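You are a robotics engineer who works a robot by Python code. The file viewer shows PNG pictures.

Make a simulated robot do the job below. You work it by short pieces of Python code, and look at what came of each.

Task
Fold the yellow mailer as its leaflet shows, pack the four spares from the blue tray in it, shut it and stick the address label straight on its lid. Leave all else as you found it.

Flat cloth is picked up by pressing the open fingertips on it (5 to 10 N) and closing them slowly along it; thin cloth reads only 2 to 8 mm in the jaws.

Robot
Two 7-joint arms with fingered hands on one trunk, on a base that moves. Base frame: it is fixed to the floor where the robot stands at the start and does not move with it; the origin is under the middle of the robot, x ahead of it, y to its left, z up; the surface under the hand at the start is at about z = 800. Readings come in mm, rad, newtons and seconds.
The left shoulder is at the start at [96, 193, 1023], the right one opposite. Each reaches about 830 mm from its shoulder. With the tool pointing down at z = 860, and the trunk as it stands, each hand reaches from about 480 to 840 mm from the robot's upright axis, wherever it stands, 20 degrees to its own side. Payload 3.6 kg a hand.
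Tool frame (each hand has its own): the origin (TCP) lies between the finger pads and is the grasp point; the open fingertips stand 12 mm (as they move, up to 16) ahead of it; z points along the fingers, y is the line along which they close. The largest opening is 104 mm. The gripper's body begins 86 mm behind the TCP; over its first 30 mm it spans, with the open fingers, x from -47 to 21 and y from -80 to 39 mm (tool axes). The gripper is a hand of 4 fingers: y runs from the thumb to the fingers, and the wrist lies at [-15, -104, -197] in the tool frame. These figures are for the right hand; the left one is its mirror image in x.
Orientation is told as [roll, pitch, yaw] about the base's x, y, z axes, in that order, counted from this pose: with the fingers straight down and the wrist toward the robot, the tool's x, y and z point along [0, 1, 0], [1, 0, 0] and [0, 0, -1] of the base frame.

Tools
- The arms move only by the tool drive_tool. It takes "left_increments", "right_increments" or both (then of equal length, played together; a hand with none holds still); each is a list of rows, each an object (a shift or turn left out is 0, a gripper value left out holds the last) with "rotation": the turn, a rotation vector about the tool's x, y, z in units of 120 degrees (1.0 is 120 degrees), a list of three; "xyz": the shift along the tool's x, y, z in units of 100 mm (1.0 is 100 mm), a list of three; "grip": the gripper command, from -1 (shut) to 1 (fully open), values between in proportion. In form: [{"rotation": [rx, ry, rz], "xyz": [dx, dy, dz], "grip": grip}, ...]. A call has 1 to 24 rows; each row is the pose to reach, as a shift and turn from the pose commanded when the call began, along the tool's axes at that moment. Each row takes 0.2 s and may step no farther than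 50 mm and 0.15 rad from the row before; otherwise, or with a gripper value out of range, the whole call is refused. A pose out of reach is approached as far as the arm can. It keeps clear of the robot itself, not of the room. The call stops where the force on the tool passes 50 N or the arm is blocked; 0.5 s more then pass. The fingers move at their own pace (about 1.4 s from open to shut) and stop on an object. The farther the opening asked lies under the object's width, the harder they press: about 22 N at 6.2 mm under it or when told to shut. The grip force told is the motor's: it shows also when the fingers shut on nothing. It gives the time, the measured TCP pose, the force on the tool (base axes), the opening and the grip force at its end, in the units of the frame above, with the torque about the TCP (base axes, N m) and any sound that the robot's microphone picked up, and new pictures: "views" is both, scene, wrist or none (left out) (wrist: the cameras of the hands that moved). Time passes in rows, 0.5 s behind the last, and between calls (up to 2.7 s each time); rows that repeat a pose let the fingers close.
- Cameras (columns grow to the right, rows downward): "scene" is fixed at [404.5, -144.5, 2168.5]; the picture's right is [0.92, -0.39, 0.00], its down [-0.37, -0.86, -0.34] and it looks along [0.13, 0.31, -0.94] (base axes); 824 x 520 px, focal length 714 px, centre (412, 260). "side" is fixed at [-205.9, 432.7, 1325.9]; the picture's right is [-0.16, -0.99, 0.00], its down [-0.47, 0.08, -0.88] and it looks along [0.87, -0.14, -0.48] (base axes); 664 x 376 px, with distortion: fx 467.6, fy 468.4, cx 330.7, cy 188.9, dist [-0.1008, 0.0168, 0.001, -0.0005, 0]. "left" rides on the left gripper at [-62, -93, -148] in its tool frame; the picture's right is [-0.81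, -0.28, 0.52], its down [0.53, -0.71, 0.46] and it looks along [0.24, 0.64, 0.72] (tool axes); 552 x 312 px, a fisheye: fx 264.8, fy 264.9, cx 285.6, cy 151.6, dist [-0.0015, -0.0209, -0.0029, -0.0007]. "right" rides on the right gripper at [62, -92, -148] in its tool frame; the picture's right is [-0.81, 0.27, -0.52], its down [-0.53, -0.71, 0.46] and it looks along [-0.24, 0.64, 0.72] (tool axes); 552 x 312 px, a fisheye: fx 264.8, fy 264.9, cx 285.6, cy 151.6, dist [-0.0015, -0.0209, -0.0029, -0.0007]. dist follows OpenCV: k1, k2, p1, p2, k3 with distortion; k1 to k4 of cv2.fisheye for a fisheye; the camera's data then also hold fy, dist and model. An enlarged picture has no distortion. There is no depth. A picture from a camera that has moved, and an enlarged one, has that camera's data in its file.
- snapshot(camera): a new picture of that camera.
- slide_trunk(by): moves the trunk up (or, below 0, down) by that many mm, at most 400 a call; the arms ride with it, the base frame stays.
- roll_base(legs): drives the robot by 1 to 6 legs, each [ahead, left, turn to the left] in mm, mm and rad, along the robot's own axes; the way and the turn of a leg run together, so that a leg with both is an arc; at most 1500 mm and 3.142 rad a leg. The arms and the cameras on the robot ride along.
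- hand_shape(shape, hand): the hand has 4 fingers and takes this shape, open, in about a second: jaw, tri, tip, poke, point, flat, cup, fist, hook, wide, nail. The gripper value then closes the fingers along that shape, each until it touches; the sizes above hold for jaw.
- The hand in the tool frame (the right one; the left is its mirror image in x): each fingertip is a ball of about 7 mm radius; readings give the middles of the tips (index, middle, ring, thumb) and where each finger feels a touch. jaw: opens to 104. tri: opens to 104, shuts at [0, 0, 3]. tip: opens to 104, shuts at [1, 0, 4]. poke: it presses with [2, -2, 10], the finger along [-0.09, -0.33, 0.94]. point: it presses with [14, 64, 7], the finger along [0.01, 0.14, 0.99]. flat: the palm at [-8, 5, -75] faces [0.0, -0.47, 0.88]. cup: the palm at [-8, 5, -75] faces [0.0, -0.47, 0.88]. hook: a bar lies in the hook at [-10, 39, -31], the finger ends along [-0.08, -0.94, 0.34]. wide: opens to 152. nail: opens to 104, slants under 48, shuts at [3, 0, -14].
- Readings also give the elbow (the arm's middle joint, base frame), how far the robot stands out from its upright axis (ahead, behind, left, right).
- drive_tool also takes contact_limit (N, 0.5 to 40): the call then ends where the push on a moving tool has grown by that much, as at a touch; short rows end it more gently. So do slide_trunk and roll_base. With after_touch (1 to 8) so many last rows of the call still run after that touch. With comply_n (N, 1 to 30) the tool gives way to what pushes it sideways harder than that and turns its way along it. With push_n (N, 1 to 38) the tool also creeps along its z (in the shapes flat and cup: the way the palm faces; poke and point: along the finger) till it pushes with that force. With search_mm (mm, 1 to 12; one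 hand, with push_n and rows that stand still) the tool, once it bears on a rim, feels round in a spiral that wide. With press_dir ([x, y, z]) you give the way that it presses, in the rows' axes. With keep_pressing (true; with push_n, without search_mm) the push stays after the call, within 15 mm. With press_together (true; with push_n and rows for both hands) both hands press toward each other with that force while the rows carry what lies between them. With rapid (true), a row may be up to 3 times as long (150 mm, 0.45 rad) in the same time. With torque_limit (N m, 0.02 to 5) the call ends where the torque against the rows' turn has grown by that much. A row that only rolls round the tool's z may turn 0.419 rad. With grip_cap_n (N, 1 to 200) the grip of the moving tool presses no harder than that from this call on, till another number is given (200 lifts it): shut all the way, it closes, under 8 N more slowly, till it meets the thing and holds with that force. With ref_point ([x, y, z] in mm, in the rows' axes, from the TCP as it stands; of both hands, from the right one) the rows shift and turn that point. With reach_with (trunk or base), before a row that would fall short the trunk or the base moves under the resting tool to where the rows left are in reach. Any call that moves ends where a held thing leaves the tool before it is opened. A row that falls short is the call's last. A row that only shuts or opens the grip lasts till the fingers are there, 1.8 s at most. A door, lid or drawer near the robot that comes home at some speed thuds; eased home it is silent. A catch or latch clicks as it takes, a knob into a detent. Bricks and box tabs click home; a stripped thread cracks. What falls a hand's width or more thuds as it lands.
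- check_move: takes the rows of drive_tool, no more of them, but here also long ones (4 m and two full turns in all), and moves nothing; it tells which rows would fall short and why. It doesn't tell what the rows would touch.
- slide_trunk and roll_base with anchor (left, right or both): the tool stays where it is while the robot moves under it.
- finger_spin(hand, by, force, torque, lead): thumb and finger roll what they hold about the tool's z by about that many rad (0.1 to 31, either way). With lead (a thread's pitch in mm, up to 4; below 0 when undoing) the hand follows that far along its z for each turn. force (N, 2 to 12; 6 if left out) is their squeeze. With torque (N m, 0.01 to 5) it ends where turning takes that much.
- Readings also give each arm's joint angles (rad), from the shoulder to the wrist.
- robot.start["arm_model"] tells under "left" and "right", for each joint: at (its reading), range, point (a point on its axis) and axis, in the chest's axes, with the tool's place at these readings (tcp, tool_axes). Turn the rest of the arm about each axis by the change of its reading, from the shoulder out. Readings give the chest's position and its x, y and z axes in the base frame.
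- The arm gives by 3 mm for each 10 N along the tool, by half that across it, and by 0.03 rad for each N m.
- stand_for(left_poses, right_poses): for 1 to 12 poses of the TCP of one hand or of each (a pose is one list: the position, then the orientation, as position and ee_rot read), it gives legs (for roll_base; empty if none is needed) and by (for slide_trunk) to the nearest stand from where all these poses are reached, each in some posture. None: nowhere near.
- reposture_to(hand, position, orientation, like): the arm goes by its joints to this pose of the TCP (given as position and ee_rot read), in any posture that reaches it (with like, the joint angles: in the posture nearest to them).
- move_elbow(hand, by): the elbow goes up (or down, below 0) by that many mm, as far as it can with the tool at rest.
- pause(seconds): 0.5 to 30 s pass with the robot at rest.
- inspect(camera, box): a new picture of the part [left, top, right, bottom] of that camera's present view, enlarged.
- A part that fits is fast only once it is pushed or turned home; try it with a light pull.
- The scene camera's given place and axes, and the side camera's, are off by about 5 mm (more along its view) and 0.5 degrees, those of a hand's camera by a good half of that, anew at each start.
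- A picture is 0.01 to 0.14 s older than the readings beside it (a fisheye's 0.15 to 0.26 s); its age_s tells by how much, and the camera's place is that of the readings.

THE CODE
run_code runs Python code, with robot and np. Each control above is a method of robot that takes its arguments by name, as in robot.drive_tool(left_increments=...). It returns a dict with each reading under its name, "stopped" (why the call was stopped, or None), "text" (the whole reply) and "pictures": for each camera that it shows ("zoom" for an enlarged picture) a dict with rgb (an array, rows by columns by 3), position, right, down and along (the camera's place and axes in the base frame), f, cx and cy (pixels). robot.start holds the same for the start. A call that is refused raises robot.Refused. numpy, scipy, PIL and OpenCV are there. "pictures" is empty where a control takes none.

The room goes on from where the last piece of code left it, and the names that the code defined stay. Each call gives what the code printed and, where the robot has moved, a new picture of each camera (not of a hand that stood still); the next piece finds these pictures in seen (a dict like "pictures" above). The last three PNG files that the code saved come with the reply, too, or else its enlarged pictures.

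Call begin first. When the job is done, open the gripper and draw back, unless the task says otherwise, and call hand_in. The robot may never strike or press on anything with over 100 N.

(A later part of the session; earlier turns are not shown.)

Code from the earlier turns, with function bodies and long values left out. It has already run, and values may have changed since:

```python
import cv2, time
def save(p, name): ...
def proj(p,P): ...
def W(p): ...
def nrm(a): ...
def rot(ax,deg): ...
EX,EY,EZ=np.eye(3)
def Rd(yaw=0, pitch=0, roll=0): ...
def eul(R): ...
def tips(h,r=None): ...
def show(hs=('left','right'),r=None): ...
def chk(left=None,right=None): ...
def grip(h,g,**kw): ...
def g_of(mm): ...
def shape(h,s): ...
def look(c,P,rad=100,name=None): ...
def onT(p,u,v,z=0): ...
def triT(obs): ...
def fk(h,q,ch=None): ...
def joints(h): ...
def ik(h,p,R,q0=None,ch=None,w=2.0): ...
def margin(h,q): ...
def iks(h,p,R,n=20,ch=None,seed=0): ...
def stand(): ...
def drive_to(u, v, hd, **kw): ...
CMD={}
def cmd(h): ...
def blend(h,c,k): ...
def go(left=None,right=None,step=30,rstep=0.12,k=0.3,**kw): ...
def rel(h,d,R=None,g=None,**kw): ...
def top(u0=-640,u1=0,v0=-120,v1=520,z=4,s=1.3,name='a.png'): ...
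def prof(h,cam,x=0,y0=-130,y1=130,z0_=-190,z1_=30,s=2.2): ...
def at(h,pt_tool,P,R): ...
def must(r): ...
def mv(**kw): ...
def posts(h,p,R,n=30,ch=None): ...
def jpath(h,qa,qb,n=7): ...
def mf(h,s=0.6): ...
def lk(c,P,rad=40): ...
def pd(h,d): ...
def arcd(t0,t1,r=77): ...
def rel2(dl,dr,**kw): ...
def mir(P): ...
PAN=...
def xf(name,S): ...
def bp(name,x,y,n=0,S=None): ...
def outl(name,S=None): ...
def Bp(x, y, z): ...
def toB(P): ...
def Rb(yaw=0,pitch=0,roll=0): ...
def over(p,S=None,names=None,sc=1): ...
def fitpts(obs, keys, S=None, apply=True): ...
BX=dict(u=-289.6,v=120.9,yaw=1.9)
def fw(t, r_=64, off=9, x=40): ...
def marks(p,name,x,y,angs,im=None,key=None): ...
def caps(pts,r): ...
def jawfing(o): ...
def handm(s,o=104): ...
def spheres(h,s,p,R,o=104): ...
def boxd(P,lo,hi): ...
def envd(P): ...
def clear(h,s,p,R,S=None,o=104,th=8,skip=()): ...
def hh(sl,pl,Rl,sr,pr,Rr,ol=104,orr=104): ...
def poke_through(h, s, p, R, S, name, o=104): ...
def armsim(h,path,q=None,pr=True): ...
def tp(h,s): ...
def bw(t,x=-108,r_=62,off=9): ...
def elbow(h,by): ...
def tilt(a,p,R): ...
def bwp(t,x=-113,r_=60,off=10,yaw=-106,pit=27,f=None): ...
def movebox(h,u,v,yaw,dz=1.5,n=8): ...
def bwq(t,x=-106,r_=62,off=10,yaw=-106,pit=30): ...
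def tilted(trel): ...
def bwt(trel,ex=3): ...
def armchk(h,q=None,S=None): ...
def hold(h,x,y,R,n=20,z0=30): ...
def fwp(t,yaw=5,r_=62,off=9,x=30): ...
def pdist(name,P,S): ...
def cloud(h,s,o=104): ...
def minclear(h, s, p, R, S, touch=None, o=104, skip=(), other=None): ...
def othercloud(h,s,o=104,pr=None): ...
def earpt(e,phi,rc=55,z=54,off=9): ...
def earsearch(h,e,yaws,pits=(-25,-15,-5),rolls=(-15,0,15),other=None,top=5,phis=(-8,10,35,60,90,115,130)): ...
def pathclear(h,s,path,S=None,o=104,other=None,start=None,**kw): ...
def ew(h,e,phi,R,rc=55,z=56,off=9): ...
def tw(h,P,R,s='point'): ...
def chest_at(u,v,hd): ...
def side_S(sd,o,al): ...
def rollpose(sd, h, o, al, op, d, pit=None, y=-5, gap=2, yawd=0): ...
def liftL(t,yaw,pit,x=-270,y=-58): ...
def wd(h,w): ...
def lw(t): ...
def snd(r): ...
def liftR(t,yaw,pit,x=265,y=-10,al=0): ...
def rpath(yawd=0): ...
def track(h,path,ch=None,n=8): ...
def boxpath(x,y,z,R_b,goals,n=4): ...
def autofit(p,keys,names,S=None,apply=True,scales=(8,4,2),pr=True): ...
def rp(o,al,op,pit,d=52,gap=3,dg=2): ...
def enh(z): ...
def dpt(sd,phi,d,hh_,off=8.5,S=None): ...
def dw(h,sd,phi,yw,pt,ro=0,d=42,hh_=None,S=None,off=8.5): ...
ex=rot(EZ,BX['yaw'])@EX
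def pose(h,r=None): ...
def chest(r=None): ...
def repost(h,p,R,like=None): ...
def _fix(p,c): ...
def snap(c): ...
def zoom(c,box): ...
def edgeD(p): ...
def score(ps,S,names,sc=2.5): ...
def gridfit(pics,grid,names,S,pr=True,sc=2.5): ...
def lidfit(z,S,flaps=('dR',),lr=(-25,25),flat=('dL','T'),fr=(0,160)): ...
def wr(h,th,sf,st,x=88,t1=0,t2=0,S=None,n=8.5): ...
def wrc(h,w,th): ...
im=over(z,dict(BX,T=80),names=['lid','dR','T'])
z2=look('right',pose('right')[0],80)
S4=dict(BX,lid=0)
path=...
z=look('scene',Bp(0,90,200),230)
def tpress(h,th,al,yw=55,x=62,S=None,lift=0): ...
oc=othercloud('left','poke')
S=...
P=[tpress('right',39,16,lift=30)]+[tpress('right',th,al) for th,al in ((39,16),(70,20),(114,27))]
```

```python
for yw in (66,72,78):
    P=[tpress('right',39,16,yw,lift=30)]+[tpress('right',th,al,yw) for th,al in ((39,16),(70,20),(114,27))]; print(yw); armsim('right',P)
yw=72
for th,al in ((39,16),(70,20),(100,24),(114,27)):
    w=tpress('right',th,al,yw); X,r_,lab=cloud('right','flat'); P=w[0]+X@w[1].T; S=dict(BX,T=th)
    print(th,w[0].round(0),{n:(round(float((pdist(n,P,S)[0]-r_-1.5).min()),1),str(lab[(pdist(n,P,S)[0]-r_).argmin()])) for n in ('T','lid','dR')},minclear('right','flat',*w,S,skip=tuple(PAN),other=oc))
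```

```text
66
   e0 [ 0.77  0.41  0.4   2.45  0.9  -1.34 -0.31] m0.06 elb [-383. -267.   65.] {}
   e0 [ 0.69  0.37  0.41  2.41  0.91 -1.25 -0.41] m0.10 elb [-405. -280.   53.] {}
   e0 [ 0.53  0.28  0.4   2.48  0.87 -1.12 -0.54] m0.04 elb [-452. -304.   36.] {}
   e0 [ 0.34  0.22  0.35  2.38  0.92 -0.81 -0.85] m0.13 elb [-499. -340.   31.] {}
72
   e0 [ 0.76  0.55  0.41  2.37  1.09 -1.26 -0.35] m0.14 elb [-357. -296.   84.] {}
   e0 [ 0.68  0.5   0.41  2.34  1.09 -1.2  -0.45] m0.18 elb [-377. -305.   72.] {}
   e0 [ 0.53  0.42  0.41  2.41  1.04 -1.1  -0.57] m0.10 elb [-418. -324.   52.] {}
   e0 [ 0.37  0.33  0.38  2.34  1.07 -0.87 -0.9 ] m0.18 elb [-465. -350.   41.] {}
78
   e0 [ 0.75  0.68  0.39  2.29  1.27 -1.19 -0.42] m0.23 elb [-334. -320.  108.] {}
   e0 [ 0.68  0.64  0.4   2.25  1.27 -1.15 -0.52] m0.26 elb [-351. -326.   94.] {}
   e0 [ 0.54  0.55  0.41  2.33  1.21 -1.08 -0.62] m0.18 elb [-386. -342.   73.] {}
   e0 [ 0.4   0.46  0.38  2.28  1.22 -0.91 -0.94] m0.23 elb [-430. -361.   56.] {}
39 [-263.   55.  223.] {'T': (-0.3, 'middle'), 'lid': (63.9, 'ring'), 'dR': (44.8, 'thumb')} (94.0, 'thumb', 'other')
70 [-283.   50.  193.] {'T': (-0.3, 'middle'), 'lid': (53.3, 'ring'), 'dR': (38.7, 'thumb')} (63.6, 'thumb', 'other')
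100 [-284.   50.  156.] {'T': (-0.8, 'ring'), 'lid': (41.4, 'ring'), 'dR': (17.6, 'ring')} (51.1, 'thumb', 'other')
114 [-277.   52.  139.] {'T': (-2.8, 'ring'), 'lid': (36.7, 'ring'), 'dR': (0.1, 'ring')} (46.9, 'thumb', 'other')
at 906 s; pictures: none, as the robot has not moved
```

```python
w0=tpress('right',39,16,72,lift=28)
p,R=cmd('right'); mv(right=(p+ex*75,R)); shape('right','flat'); CMD['right']=None
path=[(w0[0]+ex*110,w0[1]),w0]
print(pathclear('right','flat',path,other=oc)); armsim('right',path)
mv(right=path,step=20); show('right')
for th,al in ((39,16),(55,18),(70,20),(85,22)):
    r=go(right=tpress('right',th,al,72),step=5,contact_limit=8); show('right')
    if r['stopped']: break
z=look('scene',Bp(0,60,200),230); S=gridfit(z,{'B':[85,87,89],'lid':np.arange(-7,10,0.5)},['lid','dL'],BX); S=gridfit(z,{'T':np.arange(55,110,1)},['T'],S); save(over(z,S,names=['lid','dR','B','T']),'a.png')
z2=look('left',Bp(60,40,220),110); save(z2,'b.png')
```

```text
(25.9, 'ring', 'T', 25, 26)
   e0 [ 0.4   0.66  0.87  2.36  1.52 -1.2  -0.54] m0.16 elb [-380. -397.  100.] {}
   e0 [ 0.71  0.62  0.39  2.37  1.1  -1.18 -0.31] m0.14 elb [-350. -316.   93.] {}
R p [-268.27   55.74  248.3 ] z [0.24, 0.66, -0.72] y [-0.12, 0.75, 0.65] F [0.51 0.16 0.  ] open 0.1 gf 0.0 elb [-312. -395.  175.]
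  > left_touch: [[-4.9, 1.9, 10.2], -, -, -]
R p [-261.64   56.63  222.9 ] z [0.24, 0.66, -0.72] y [-0.12, 0.75, 0.65] F [ 0.32  0.39 -0.2 ] open 0.1 gf 0.0 elb [-323. -402.  162.]
  > left_touch: [[-6.1, 0.0, 9.4], -, -, -]
R p [-275.66   54.35  208.1 ] z [0.26, 0.66, -0.7] y [-0.14, 0.75, 0.65] F [ 0.58 -0.56  0.6 ] open 0.1 gf 0.1 elb [-338. -407.  151.]
  > left_touch: [[-6.0, -1.6, 9.2], -, -, -]
  > right_touch: [-, [-14.0, 104.3, -15.0], [-30.5, 71.4, -40.3], -]
R p [-281.82   51.14  193.7 ] z [0.3, 0.67, -0.68] y [-0.16, 0.73, 0.66] F [-0.28  0.03  3.8 ] open 0.1 gf 0.0 elb [-354. -414.  136.]
  > left_touch: [[-6.8, -0.2, 10.0], -, -, -]
  > right_touch: [-, [-15.9, 104.9, -15.3], [-31.3, 71.6, -41.2], -]
R p [-283.85   48.58  175.6 ] z [0.32, 0.68, -0.66] y [-0.19, 0.73, 0.66] F [-1.55  0.8   4.  ] open 0.1 gf 0.0 elb [-369. -422.  130.]
  > left_touch: [[-6.0, -3.1, 9.1], -, -, -]
  > right_touch: [-, -, [-28.9, 73.2, -41.3], -]
{'B': 87.0, 'lid': -5.0} sc 0.61; {'T': 76.0} sc 0.96;
at 918 s; pictures: scene, right, side, a.png, b.png
```

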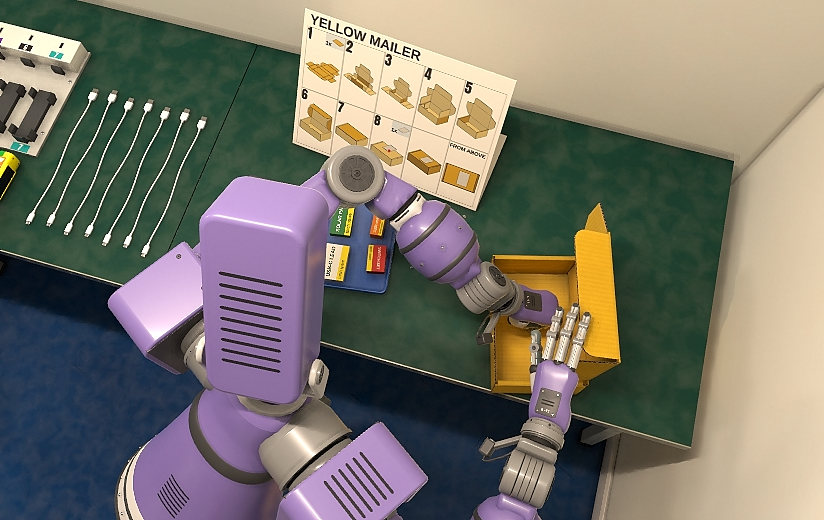

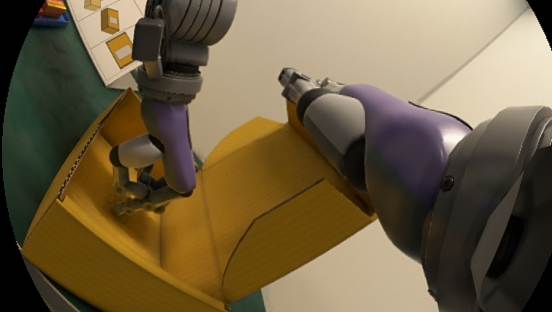

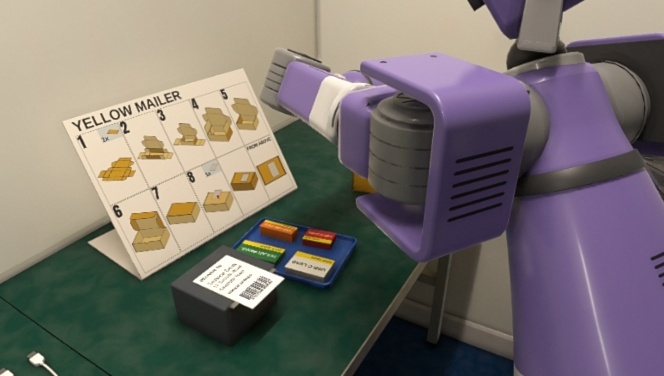

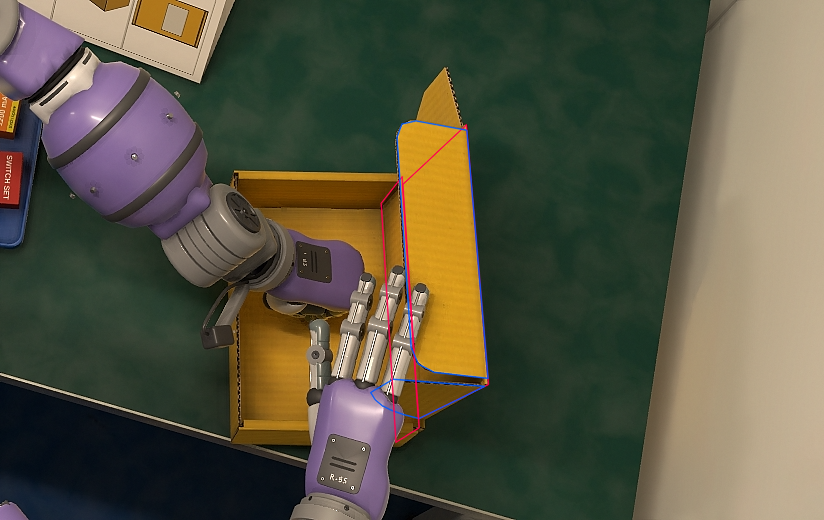

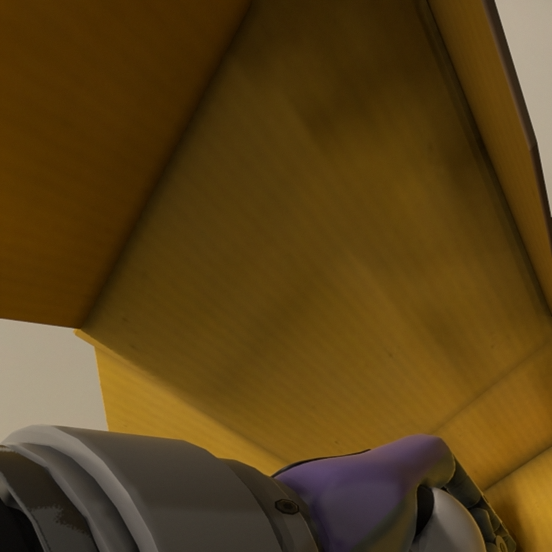

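```python
mv(right=[tpress('right',70,20,72),tpress('right',50,16,72,lift=5),tpress('right',45,12,72,lift=12)],step=8)
def tp2(th,al,dy=15,lid=-1,lift=0):
    w=tpress('right',th,al,72,S=dict(BX,lid=lid),lift=lift); return (w[0]+rot(EZ,BX['yaw'])@(dy*np.array([0,np.cos(np.radians(al)),np.sin(np.radians(al))])),w[1])
mv(right=tp2(42,10,lift=10),step=8)
for th,al in ((60,10),(76,10),(88,12),(98,16)):
    r=go(right=tp2(th,al),step=5,contact_limit=8); show('right')
    if r['stopped']: break
z=look('scene',Bp(0,60,200),230); S=gridfit(z,{'B':[85,87,89],'lid':np.arange(-9,10,0.5)},['lid','dL'],BX); S=gridfit(z,{'T':np.arange(70,120,1)},['T'],S); save(over(z,S,names=['lid','dR','B','T']),'a.png')
z2=look('right',Bp(100,40,220),90); save(z2,'b.png')
```

```text
R p [-268.11   53.8   210.2 ] z [0.17, 0.64, -0.75] y [-0.06, 0.77, 0.64] F [-1.22 -0.09  1.6 ] open 0.1 gf 0.1 elb [-326. -407.  164.]
  > left_touch: [[-7.6, -9.3, 5.9], -, -, -]
  > right_touch: [-, [-8.7, 82.1, -34.2], -, -]
R p [-279.     51.64  191.9 ] z [0.17, 0.64, -0.75] y [-0.06, 0.77, 0.64] F [-0.75 -0.35  2.7 ] open 0.1 gf 0.0 elb [-339. -413.  154.]
  > left_touch: [[-7.5, -9.5, 6.1], -, -, -]
  > right_touch: [-, [-8.2, 83.4, -37.4], -, -]
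R p [-280.14   50.83  179.  ] z [0.19, 0.65, -0.74] y [-0.09, 0.76, 0.64] F [-1.74 -1.03  3.4 ] open 0.1 gf 0.0 elb [-355. -415.  148.]
  > left_touch: [[-7.0, -11.5, 5.1], -, -, -]
  > right_touch: [-, [-10.3, 76.8, -36.5], -, -]
R p [-277.08   50.23  165.5 ] z [0.24, 0.66, -0.72] y [-0.12, 0.75, 0.65] F [-1.94 -0.16  3.3 ] open 0.1 gf 0.0 elb [-360. -420.  138.]
  > left_touch: [[-7.3, -10.2, 5.0], -, -, -]
  > right_touch: [[8.6, 93.0, -24.4], [-9.2, 52.9, -55.7], -, -]
{'B': 85.0, 'lid': -0.5} sc 0.57; {'T': 94.0} sc 0.94;
at 928 s; pictures: scene, right, side, a.png, b.png
```

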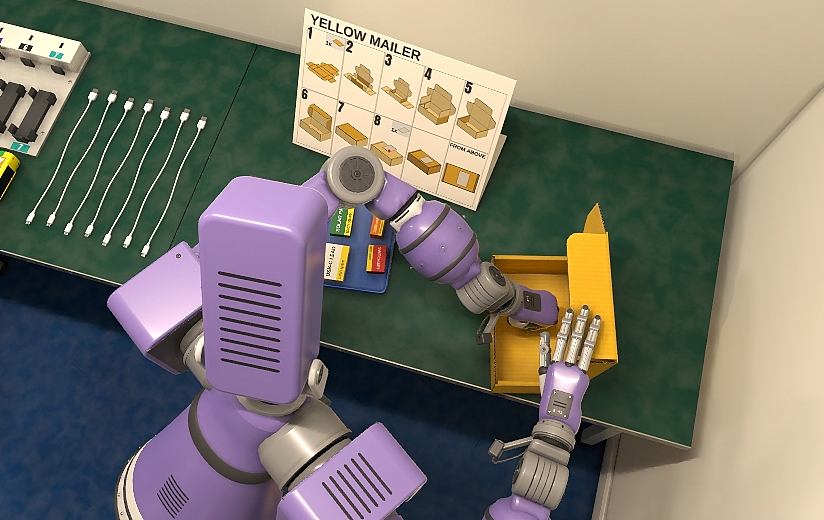

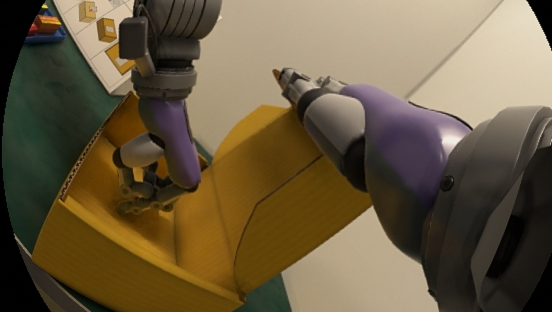

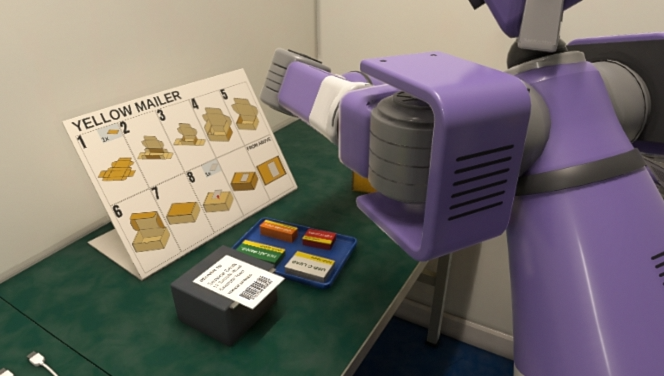

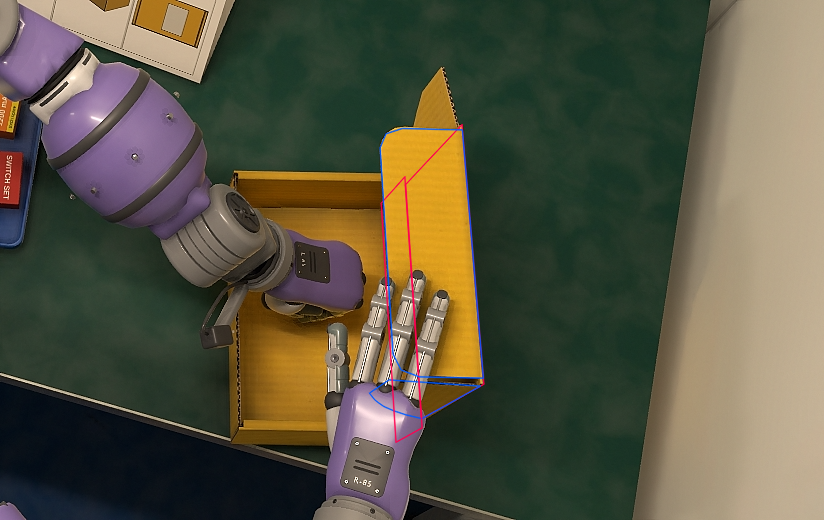

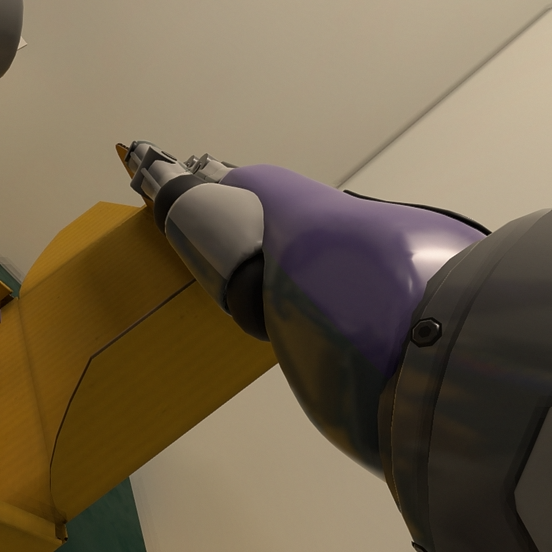

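```python
for th,al in ((106,20),(112,24),(117,27)):
    r=go(right=tp2(th,al,dy=14),step=3,contact_limit=3.5); show('right')
    if r['stopped']: break
z=look('scene',Bp(0,60,200),230); S=gridfit(z,{'B':[85,87,89],'lid':np.arange(-9,10,0.5)},['lid','dL'],BX); S=gridfit(z,{'T':np.arange(90,125,1)},['T'],S); save(over(z,S,names=['lid','dR','B','T']),'a.png')
z2=look('right',Bp(100,40,210),70); save(z2,'b.png')
```

```text
R p [-271.32   52.35  154.7 ] z [0.29, 0.67, -0.69] y [-0.16, 0.74, 0.65] F [-0.68 -0.43  2.2 ] open 0.1 gf 0.1 elb [-366. -425.  131.]
  > left_touch: [[-8.4, -11.0, 4.9], -, -, -]
  > right_touch: [[5.7, 90.9, -23.7], [-10.3, 56.2, -55.0], -, -]
R p [-266.67   52.66  147.7 ] z [0.34, 0.68, -0.65] y [-0.2, 0.73, 0.66] F [-0.97 -1.18  3.4 ] open 96.0 gf 0.0 elb [-369. -425.  130.]
  > left_touch: [[-7.5, -9.6, 5.1], -, -, -]
  > right_touch: [[6.0, 97.0, -22.9], [-10.3, 59.1, -51.1], -, -]
R p [-260.53   56.37  142.9 ] z [0.38, 0.69, -0.62] y [-0.22, 0.71, 0.66] F [-1.68 -0.47  2.5 ] open 0.0 gf 0.1 elb [-373. -426.  126.]
  > left_touch: [[-7.0, -10.6, 5.0], -, -, -]
  > right_touch: [-, [-8.3, 59.5, -46.3], -, -]
{'B': 85.0, 'lid': -3.0} sc 0.56; {'T': 113.0} sc 0.85;
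at 932 s; pictures: scene, right, side, a.png, b.png
```

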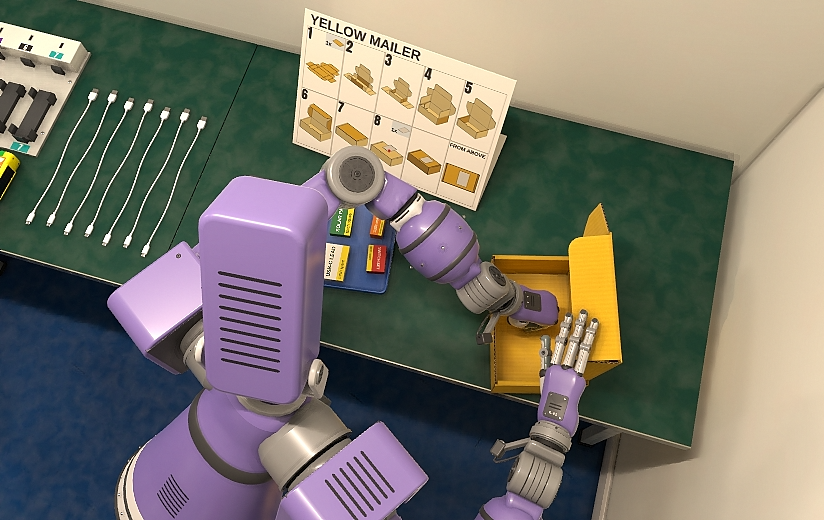

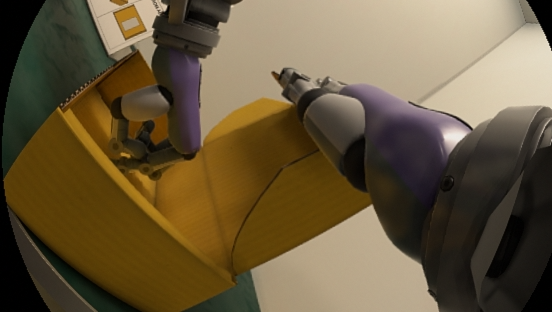

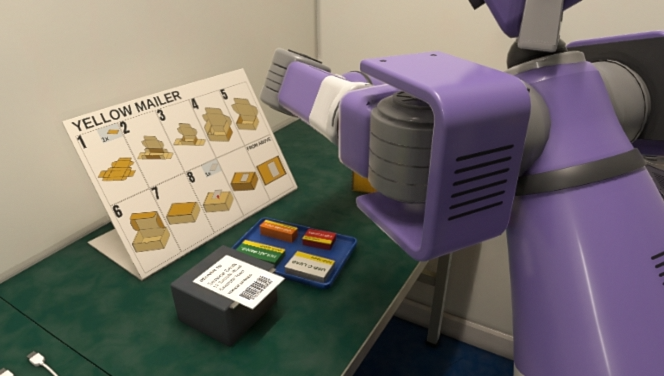

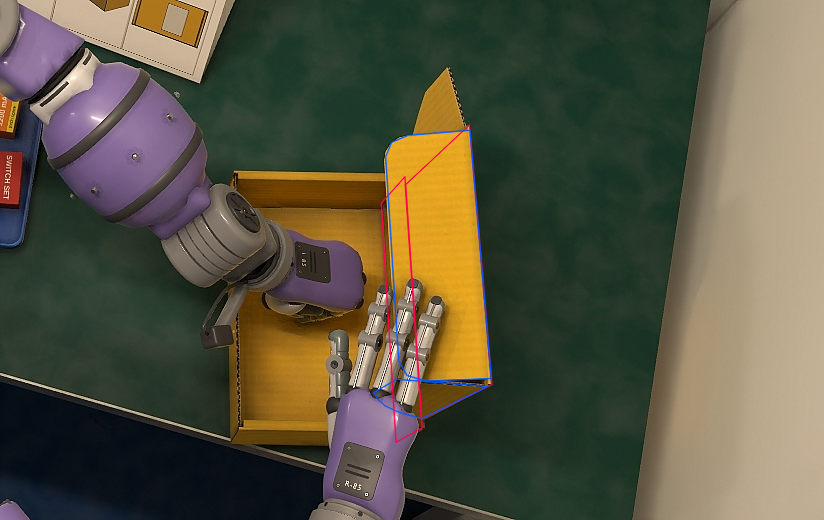

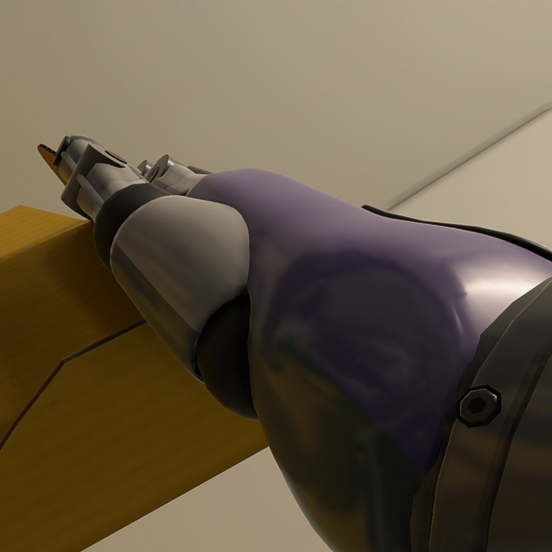

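```python
mv(right=[tp2(106,20),tp2(90,14),tp2(70,10),tp2(62,10,lift=15)],step=8)
p,R=cmd('right'); mv(right=(p+ex*130,R)); show()
z=look('scene',Bp(0,60,150),230); S=gridfit(z,{'B':[85,86,87,88],'lid':np.arange(-9,10,0.5)},['lid','dL'],BX); S=gridfit(z,{'T':np.arange(55,100,1)},['T'],S); S=gridfit(z,{'dR':np.arange(85,110,0.5)},['dR'],S); save(over(z,S),'a.png')
```

```text
L p [-336.61  140.79    8.3 ] z [0.06, 0.01, -1.0] y [0.96, 0.26, 0.06] F [ 0.63 -0.13 24.  ] open 0.1 gf 0.0 elb [-708.  213.  321.]
R p [-237.4   -74.84  221.2 ] z [0.16, 0.63, -0.76] y [-0.06, 0.77, 0.63] F [-0.61 -0.36  0.1 ] open 0.0 gf 0.0 elb [-402. -460.  138.]
  > left_touch: [[-7.1, -10.2, 5.5], -, -, -]
{'B': 86.0, 'lid': -4.0} sc 0.63; {'T': 76.0} sc 0.98; {'dR': 96.5} sc 0.82;
at 936 s; pictures: scene, right, side, a.png
```

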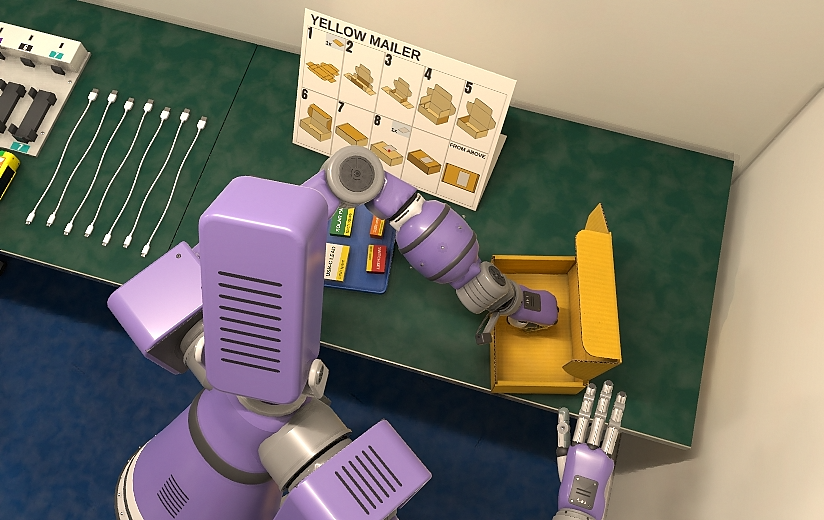

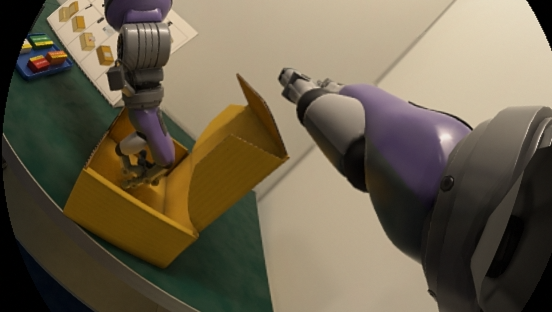

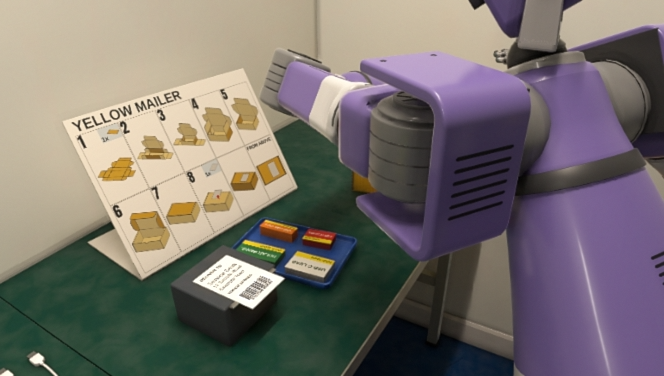

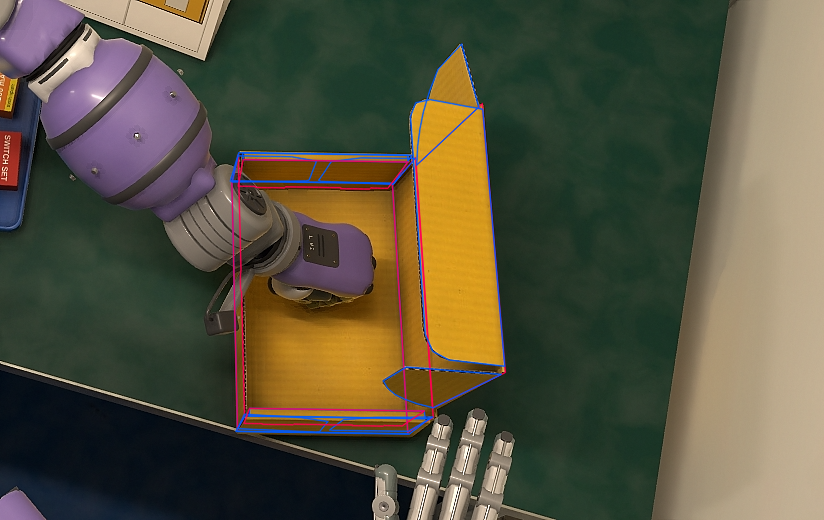

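```python
BX.update(B=85.5,lid=-3.5,T=76,dR=96.5); BX1=dict(BX)
def armclear(h,q,ch=None):
    pts=fk(h,q,ch)[2]; P=np.vstack([np.linspace(pts[1],pts[3],6),np.linspace(pts[3],pts[5],6)]); rr=np.array([60,55,50,50,50,62,62,50,60,68,62,55])
    return {n:int((d-rr).min()) for n,d in envd(P).items() if (d-rr).min()<60}
for st in (None,(-790,-330,-25)):
  ch=chest_at(*st) if st else None
  for u,v,yaw in [(-360,135,-10),(-360,130,10)]:
    BX.update(u=u,v=v,yaw=yaw)
    P=[dw('left','L',a,yw,38) for a,yw in ((-14,98),(45,96),(90,92),(135,85))]
    b=track('left',P,ch,n=5); print(st,u,v,yaw,None if b is None else (round(b[1],2),round(b[2],1),b[3][0].round(1),b[4][0].round(0),armclear('left',b[3][0],ch),armclear('left',b[3][2],ch)))
    for yw in (0,30):
        R=Rb(yw,3); b=track('right',[(at('right',tp('right','poke'),Bp(10,-5,10),R),R)],ch,n=5); print('     R',yw,None if b is None else (round(b[1],2),b[3][0].round(1)))
BX.update(BX1)
```

```text
None -360 135 -10 (np.float64(0.39), np.float64(0.0), array([ 2.2,  0.9, -2.2,  1.5,  0.3,  0.7,  1. ]), array([-937.,  249.,  326.]), {'leaflet': 33}, {})
     R 0 (np.float64(0.46), array([ 0.9,  0.6, -0.5,  2. ,  0.6, -1.3,  0.3]))
     R 30 (np.float64(0.56), array([ 0.9,  0.5, -0.3,  1.9,  1. , -1.4, -0.4]))
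None -360 130 10 (np.float64(0.14), np.float64(0.0), array([ 1.6,  1.3, -1.5,  2.1,  0.5,  0. ,  0.6]), array([-1055.,   188.,   270.]), {'printer': 51}, {'printer': 51})
     R 0 (np.float64(0.58), array([ 0.9,  0.5, -0.3,  1.9,  0.8, -1.4, -0.3]))
     R 30 (np.float64(0.66), array([ 1.2,  0.7, -0.6,  1.7,  1.4, -1.3, -0.8]))
(-790, -330, -25) -360 135 -10 None
     R 0 (np.float64(0.72), array([ 1.1,  0.6, -0.4,  1.7,  0.6, -1.3,  0.2]))
     R 30 (np.float64(0.65), array([ 1.1,  0.5, -0.3,  1.5,  1. , -1.4, -0.5]))
(-790, -330, -25) -360 130 10 (np.float64(0.54), np.float64(0.0), array([ 2.1,  0.8, -2. ,  1.6,  0.6,  0.4,  0.9]), array([-1017.,   121.,   309.]), {'printer': 51}, {})
     R 0 (np.float64(0.87), array([ 1.2,  0.7, -0.6,  1.6,  1. , -1.1, -0.2]))
     R 30 (np.float64(0.6), array([ 1.3,  0.6, -0.4,  1.3,  1.3, -1.4, -0.9]))
at 936 s; pictures: none, as the robot has not moved
```

```python
CMD.clear()
p,R=pose('right'); mv(right=(p+[20,-90,0],R))
r=rel('left',[0,0,20],step=10); r=go(left=(Bp(-45,-50,125),Rb(0,2))); show('left')
shape('left','jaw'); grip('left',g_of(44)); CMD.clear()
P=boxpath(-55,-79,55,(0,0),[(-345,145,-22)])
print(pathclear('left','jaw',[(P[0][0]+[0,0,75],P[0][1])],o=44))
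mv(left=(P[0][0]+[0,0,75],P[0][1])); must(go(left=P[0],step=15,contact_limit=3))
grip('left',-1); r=grip('left',-1); show('left'); CMD.clear()
r=movebox('left',-345,145,-22,dz=1.0,n=10); show('left'); snd(r); armchk('left')
grip('left',g_of(44)); CMD.clear(); r=rel('left',[0,0,75],step=20,contact_limit=3)
zt=look('scene',Bp(0,30,80),270)
autofit(zt,['u','v','yaw'],['oR','sR','F','oL','sL','lid','T','dL'],scales=(10,5,2)); save(over(zt),'a.png')
```

```text
L p [-400.92  166.8   116.  ] z [0.03, 0.01, -1.0] y [0.96, 0.26, 0.03] F [-0.07 -0.7  -0.4 ] open 0.1 gf 0.0 elb [-782.  239.  408.]
(26.7, 'thumb', 'F', 0, 5)
L p [-430.06  170.25   54.8 ] z [-0.0, 0.0, -1.0] y [0.97, 0.26, -0.0] F [0.75 0.35 0.5 ] open 0.0 gf 22.0 elb [-792.  244.  367.]
  > left_touch: [[-8.1, 2.8, 3.9], [11.0, 1.0, 3.6], [26.7, 1.2, -0.2], [-1.3, -2.3, 3.2]]
L p [-426.7    91.44   55.2 ] z [-0.0, -0.0, -1.0] y [0.38, 0.93, -0.0] F [-0.25  0.31  0.2 ] open 0.0 gf 22.0 elb [-683.  192.  336.]
  > left_touch: [[-1.0, 1.7, 2.9], [11.2, 0.5, 3.6], [27.6, 1.6, -0.3], [0.9, -1.5, 3.1]]
  arm left [ 2.13  0.02 -1.86  1.88  0.95 -1.61  2.12] elb [-678.  194.  336.] {}
{'u': -350.1, 'v': 145.9, 'yaw': -20.7} inl 0.85
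at 960 s; pictures: scene, right, left, side, a.png
```

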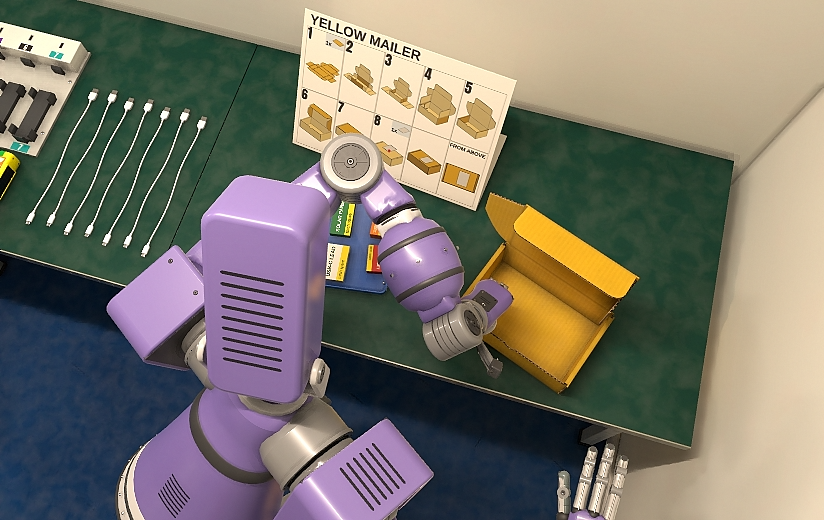

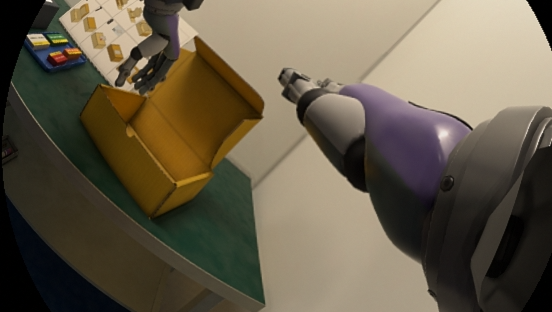

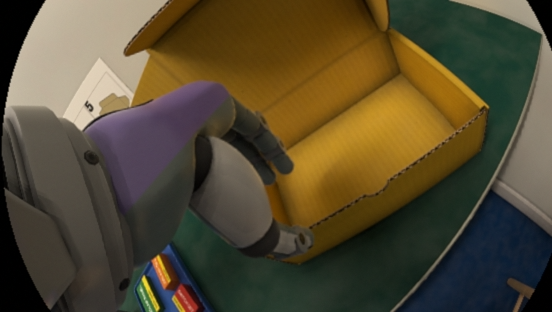

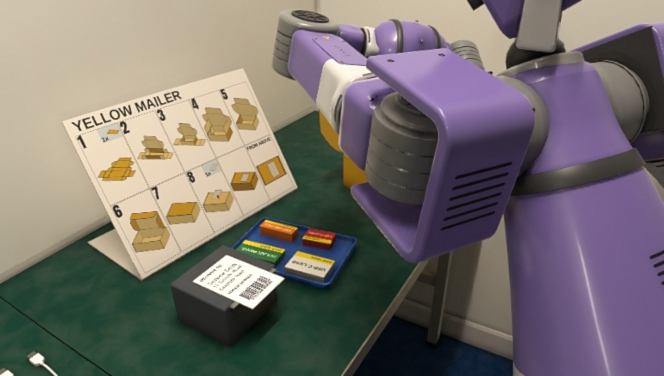

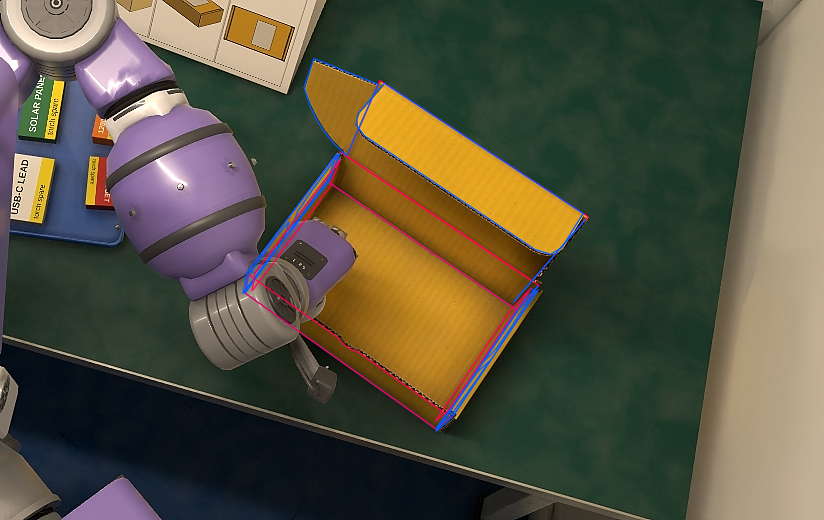

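```python
z=look('left',Bp(117,0,10),60); save(enh(z),'a.png')
P=boxpath(-119,-15,50,(-90,4),[(-365,135,10)])
path=[(Bp(-105,-55,140),Rb(-45,2)),(P[0][0]+[0,0,85],P[0][1])]
print(pathclear('left','jaw',path,o=44)); armsim('left',path+P)
mv(left=path); must(go(left=P[0],step=15,contact_limit=3))
grip('left',-1); r=grip('left',-1); show('left'); snd(r); CMD.clear()
r=movebox('left',-365,135,10,dz=1.0,n=8); show('left'); snd(r); armchk('left')
zt=look('scene',Bp(0,30,80),270)
autofit(zt,['u','v','yaw'],['oR','sR','F','oL','sL','lid','T','dL'],scales=(10,5,2)); save(over(zt),'b.png')
```

```text
(30.5, 'palm', 'T', 19, 20)
   e0 [ 2.32  0.51 -1.78  2.18  1.   -1.12  1.3 ] m0.34 elb [-818.  248.  385.] {}
   e0 [ 2.01  0.65 -1.47  1.84  1.64 -0.93 -0.21] m0.68 elb [-860.  256.  308.] {}
   e0 [ 1.86  0.64 -1.55  1.79  1.53 -0.8  -0.27] m0.72 elb [-859.  250.  267.] {}
   e0 [ 1.84  0.67 -1.54  1.93  1.27 -0.81  0.07] m0.58 elb [-869.  249.  261.] {}
   e0 [ 1.78  0.66 -1.51  2.05  1.03 -0.89  0.39] m0.47 elb [-871.  246.  249.] {}
   e0 [ 1.73  0.64 -1.48  2.14  0.84 -1.02  0.65] m0.37 elb [-864.  242.  235.] {}
   e0 [ 1.69  0.58 -1.47  2.21  0.68 -1.18  0.87] m0.30 elb [-850.  236.  220.] {}
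L p [-466.83  174.98   47.3 ] z [0.07, -0.02, -1.0] y [0.93, -0.35, 0.07] F [ 0.54  0.44 -0.7 ] open 4.0 gf 22.4 elb [-855.  258.  316.]
  > left_touch: [[-9.5, 2.7, 4.4], [11.2, 3.0, 2.8], [27.3, 3.6, 0.2], [-1.8, -5.4, 3.4]]
L p [-481.94   98.9    49.6 ] z [0.07, 0.01, -1.0] y [0.98, 0.17, 0.07] F [-0.07  0.72 -0.2 ] open 4.8 gf 22.0 elb [-845.  254.  283.]
  > left_touch: [[-5.1, 4.4, 3.9], [8.9, 3.1, 2.2], [26.9, 2.5, -1.7], [0.9, -4.9, 2.7]]
  arm left [ 1.93  0.57 -1.75  2.21  0.68 -1.02  1.06] elb [-840.  251.  284.] {}
{'u': -371.1, 'v': 149.1, 'yaw': 16.3} inl 0.69
at 973 s; pictures: scene, left, side, a.png, b.png
```

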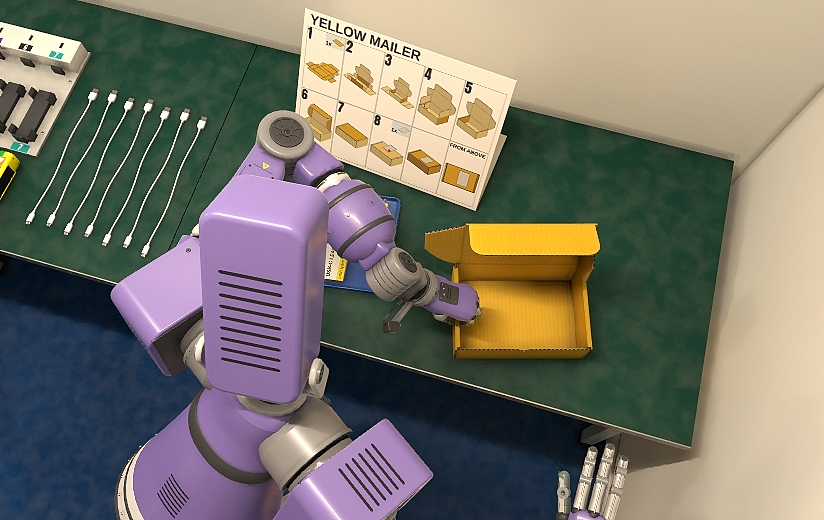

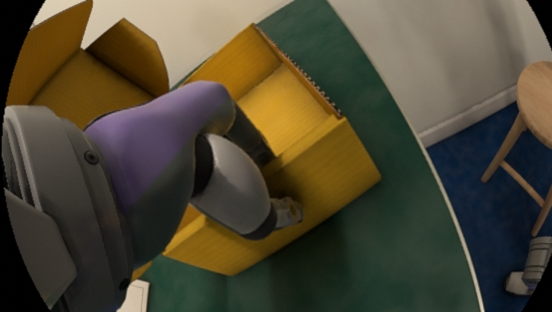

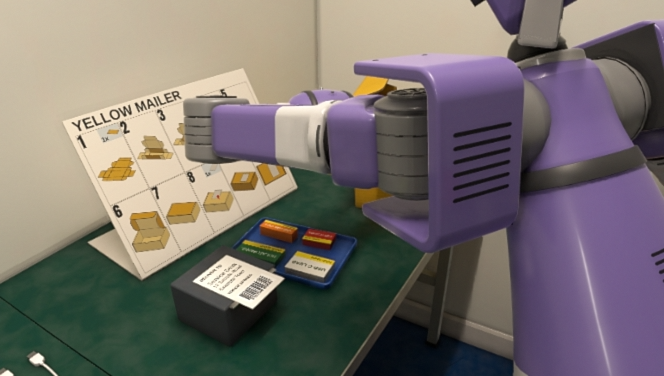

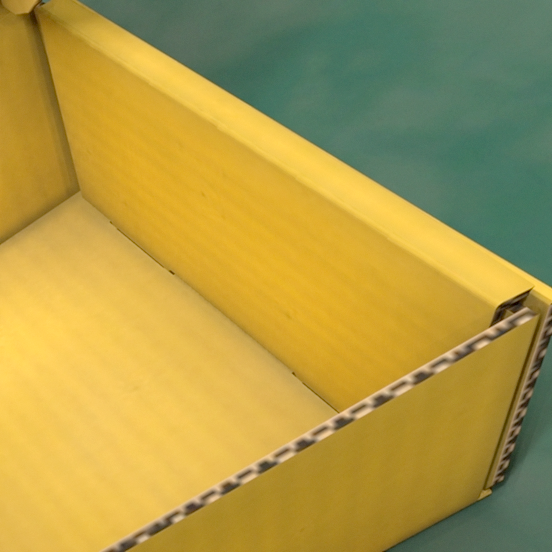

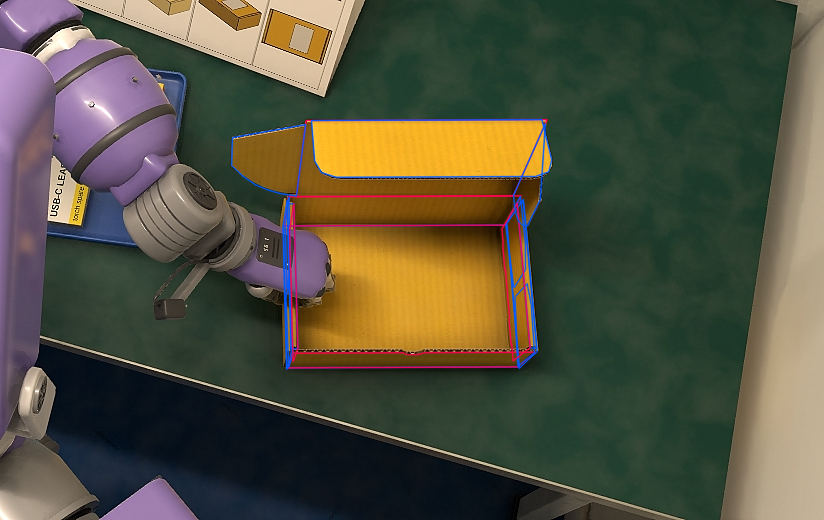

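```python
p,R=pose('left'); ax=R[:,0]
for i,a in enumerate((3,6,9)):
    r=go(left=(p+[0,0,-0.7*(i+1)],rot(rot(EZ,10)@EY,a)@R,-1),contact_limit=10); show('left'); snd(r)
r=grip('left',g_of(44)); snd(r); CMD.clear(); p,R=pose('left')
r=go(left=(p+[0,0,85],R),step=20,contact_limit=3); snd(r)
r=go(left=(p+[-70,-60,110],Rd(-80,8))); armchk('left')
r=drive_to(-790,-330,-25); CMD.clear(); show(); print(stand())
zt=look('scene',Bp(0,30,80),270)
autofit(zt,['u','v','yaw'],['oR','sR','F','oL','sL','base'],scales=(5,2)); S=gridfit(zt,{'B':[85,86,87,88],'lid':np.arange(-9,10,0.5)},['lid','dL'],BX); save(over(zt,S),'b.png')
```

```text
L p [-482.67  100.12   50.6 ] z [0.02, 0.0, -1.0] y [0.99, 0.17, 0.02] F [ 0.59  0.86 -0.9 ] open 4.8 gf 22.3 elb [-835.  252.  298.]
  > left_touch: [[-6.5, 4.2, 4.1], [9.6, 2.9, 1.8], [27.1, 1.1, 0.0], [-1.3, -6.1, 2.9]]
L p [-481.9    98.69   49.  ] z [-0.04, -0.0, -1.0] y [0.98, 0.17, -0.04] F [ 0.4   0.46 -0.6 ] open 4.8 gf 22.2 elb [-826.  249.  301.]
  > left_touch: [[-7.9, 4.2, 4.2], [9.3, 2.1, 2.9], [27.2, -0.5, 0.4], [-0.8, -5.4, 1.5]]
L p [-482.83   98.57   49.  ] z [-0.09, -0.02, -1.0] y [0.98, 0.17, -0.09] F [-0.44 -0.88 -0.9 ] open 5.0 gf 21.3 elb [-820.  250.  308.]
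  > left_touch: [[-7.3, 4.1, 4.3], [10.0, 2.8, 2.8], [26.7, 1.6, -0.1], [-0.8, -6.2, 1.6]]
  arm left [ 2.19  0.64 -1.61  2.51  0.96 -1.2   1.2 ] elb [-857.  256.  355.] {}
L p [-610.61  -13.26  151.4 ] z [0.07, 0.02, -1.0] y [0.95, 0.32, 0.07] F [ 0.36  0.03 -1.  ] open 42.7 gf 0.0 elb [-970.  136.  354.]
R p [-268.12 -185.58  221.8 ] z [0.06, 0.65, -0.76] y [-0.18, 0.75, 0.63] F [-0.49 -0.66 -0.6 ] open 0.0 gf 0.0 elb [-436. -522.  123.]
(array([-784.49, -323.66]), np.float64(-24.787716101060624))
{'u': -372.5, 'v': 139.4, 'yaw': 13.3} inl 0.81
{'B': 85.0, 'lid': -2.0} sc 0.67;
at 983 s; pictures: scene, right, left, side, b.png
```

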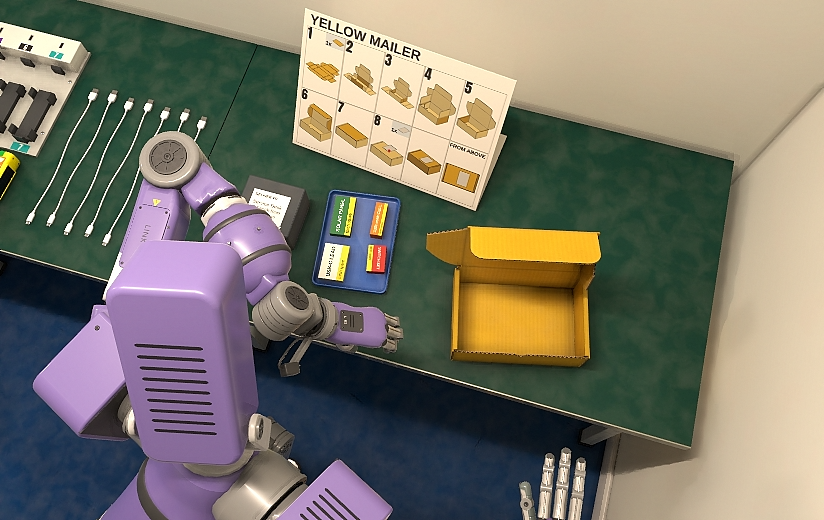

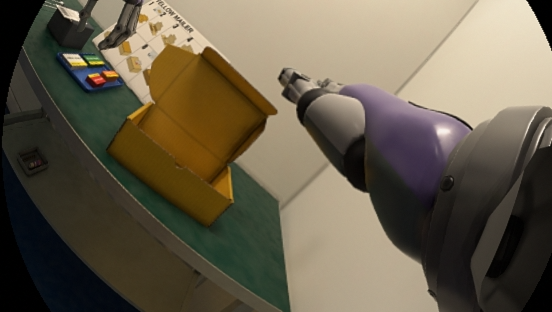

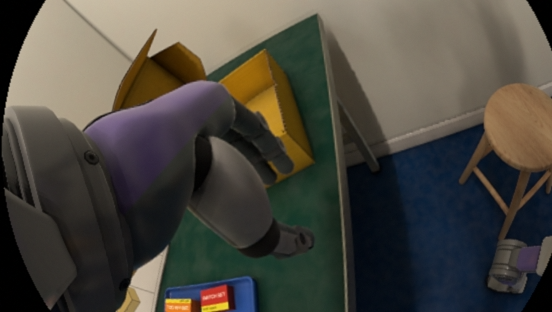

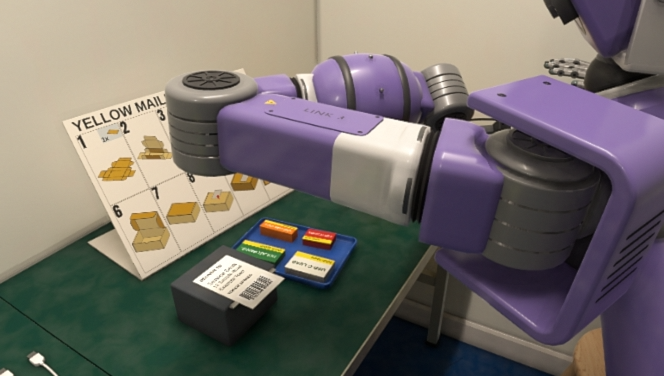

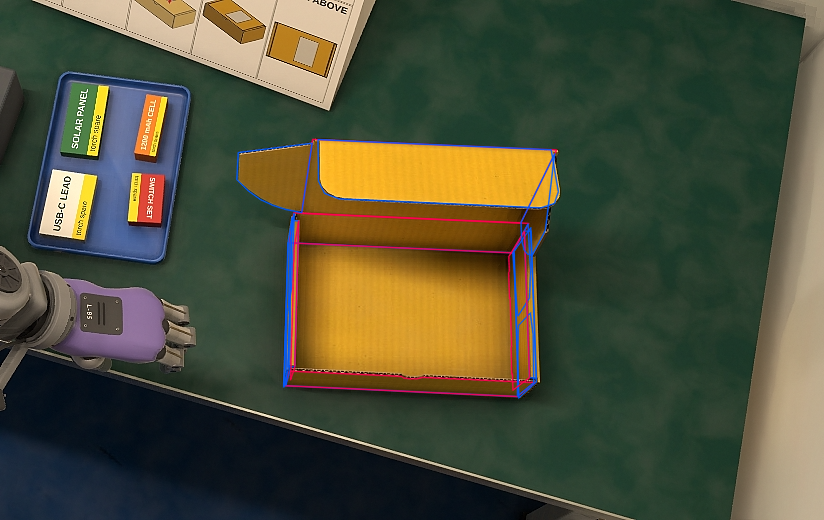

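```python
BX.update(B=85,lid=-2)
shape('right','poke'); CMD.clear()
RH=Rb(10,3); wR=(at('right',tp('right','poke'),Bp(15,-10,10),RH),RH)
path=[(wR[0]+[20,-110,150],RH),(wR[0]+[0,-10,112],RH)]
print(pathclear('right','poke',path+[(wR[0]+[0,0,20],RH)])); armsim('right',path+[wR])
mv(right=path); hold('right',15,-10,RH,24)
z=look('right',Bp(-117,30,5),35); save(enh(z),'a.png')
z=look('scene',Bp(0,-20,60),120); im=z['rgb'].copy()
for q in proj(z,W(tips('right'))): cv2.circle(im,(int(q[0]),int(q[1])),14,(255,0,0),1)
save(im,'b.png')
```

```text
(19.5, 'index', 'base', 54, 55)
   e0 [-0.51  1.86  1.03  1.89  1.94 -0.83 -0.39] m0.62 elb [-267. -367.  375.] {}
   e0 [-0.72  2.19  1.07  1.61  2.   -0.66 -0.39] m0.37 elb [-276. -260.  382.] {}
   e0 [-0.99  2.28  1.08  1.48  2.01 -0.46 -0.52] m0.16 elb [-282. -230.  329.] {}
R p [-354.2   131.99   13.9 ] z [-0.02, 0.05, -1.0] y [-0.39, 0.92, 0.06] F [-0.88  0.44 10.6 ] open 0.0 gf 0.2 elb [-295. -215.  355.]
  > right_touch: [[4.5, 2.3, 10.5], -, -, -]
  arm right [-0.86  2.34  0.85  1.48  2.3  -0.36 -0.7 ] elb [-290. -215.  355.] {}
at 992 s; pictures: scene, right, side, a.png, b.png
```

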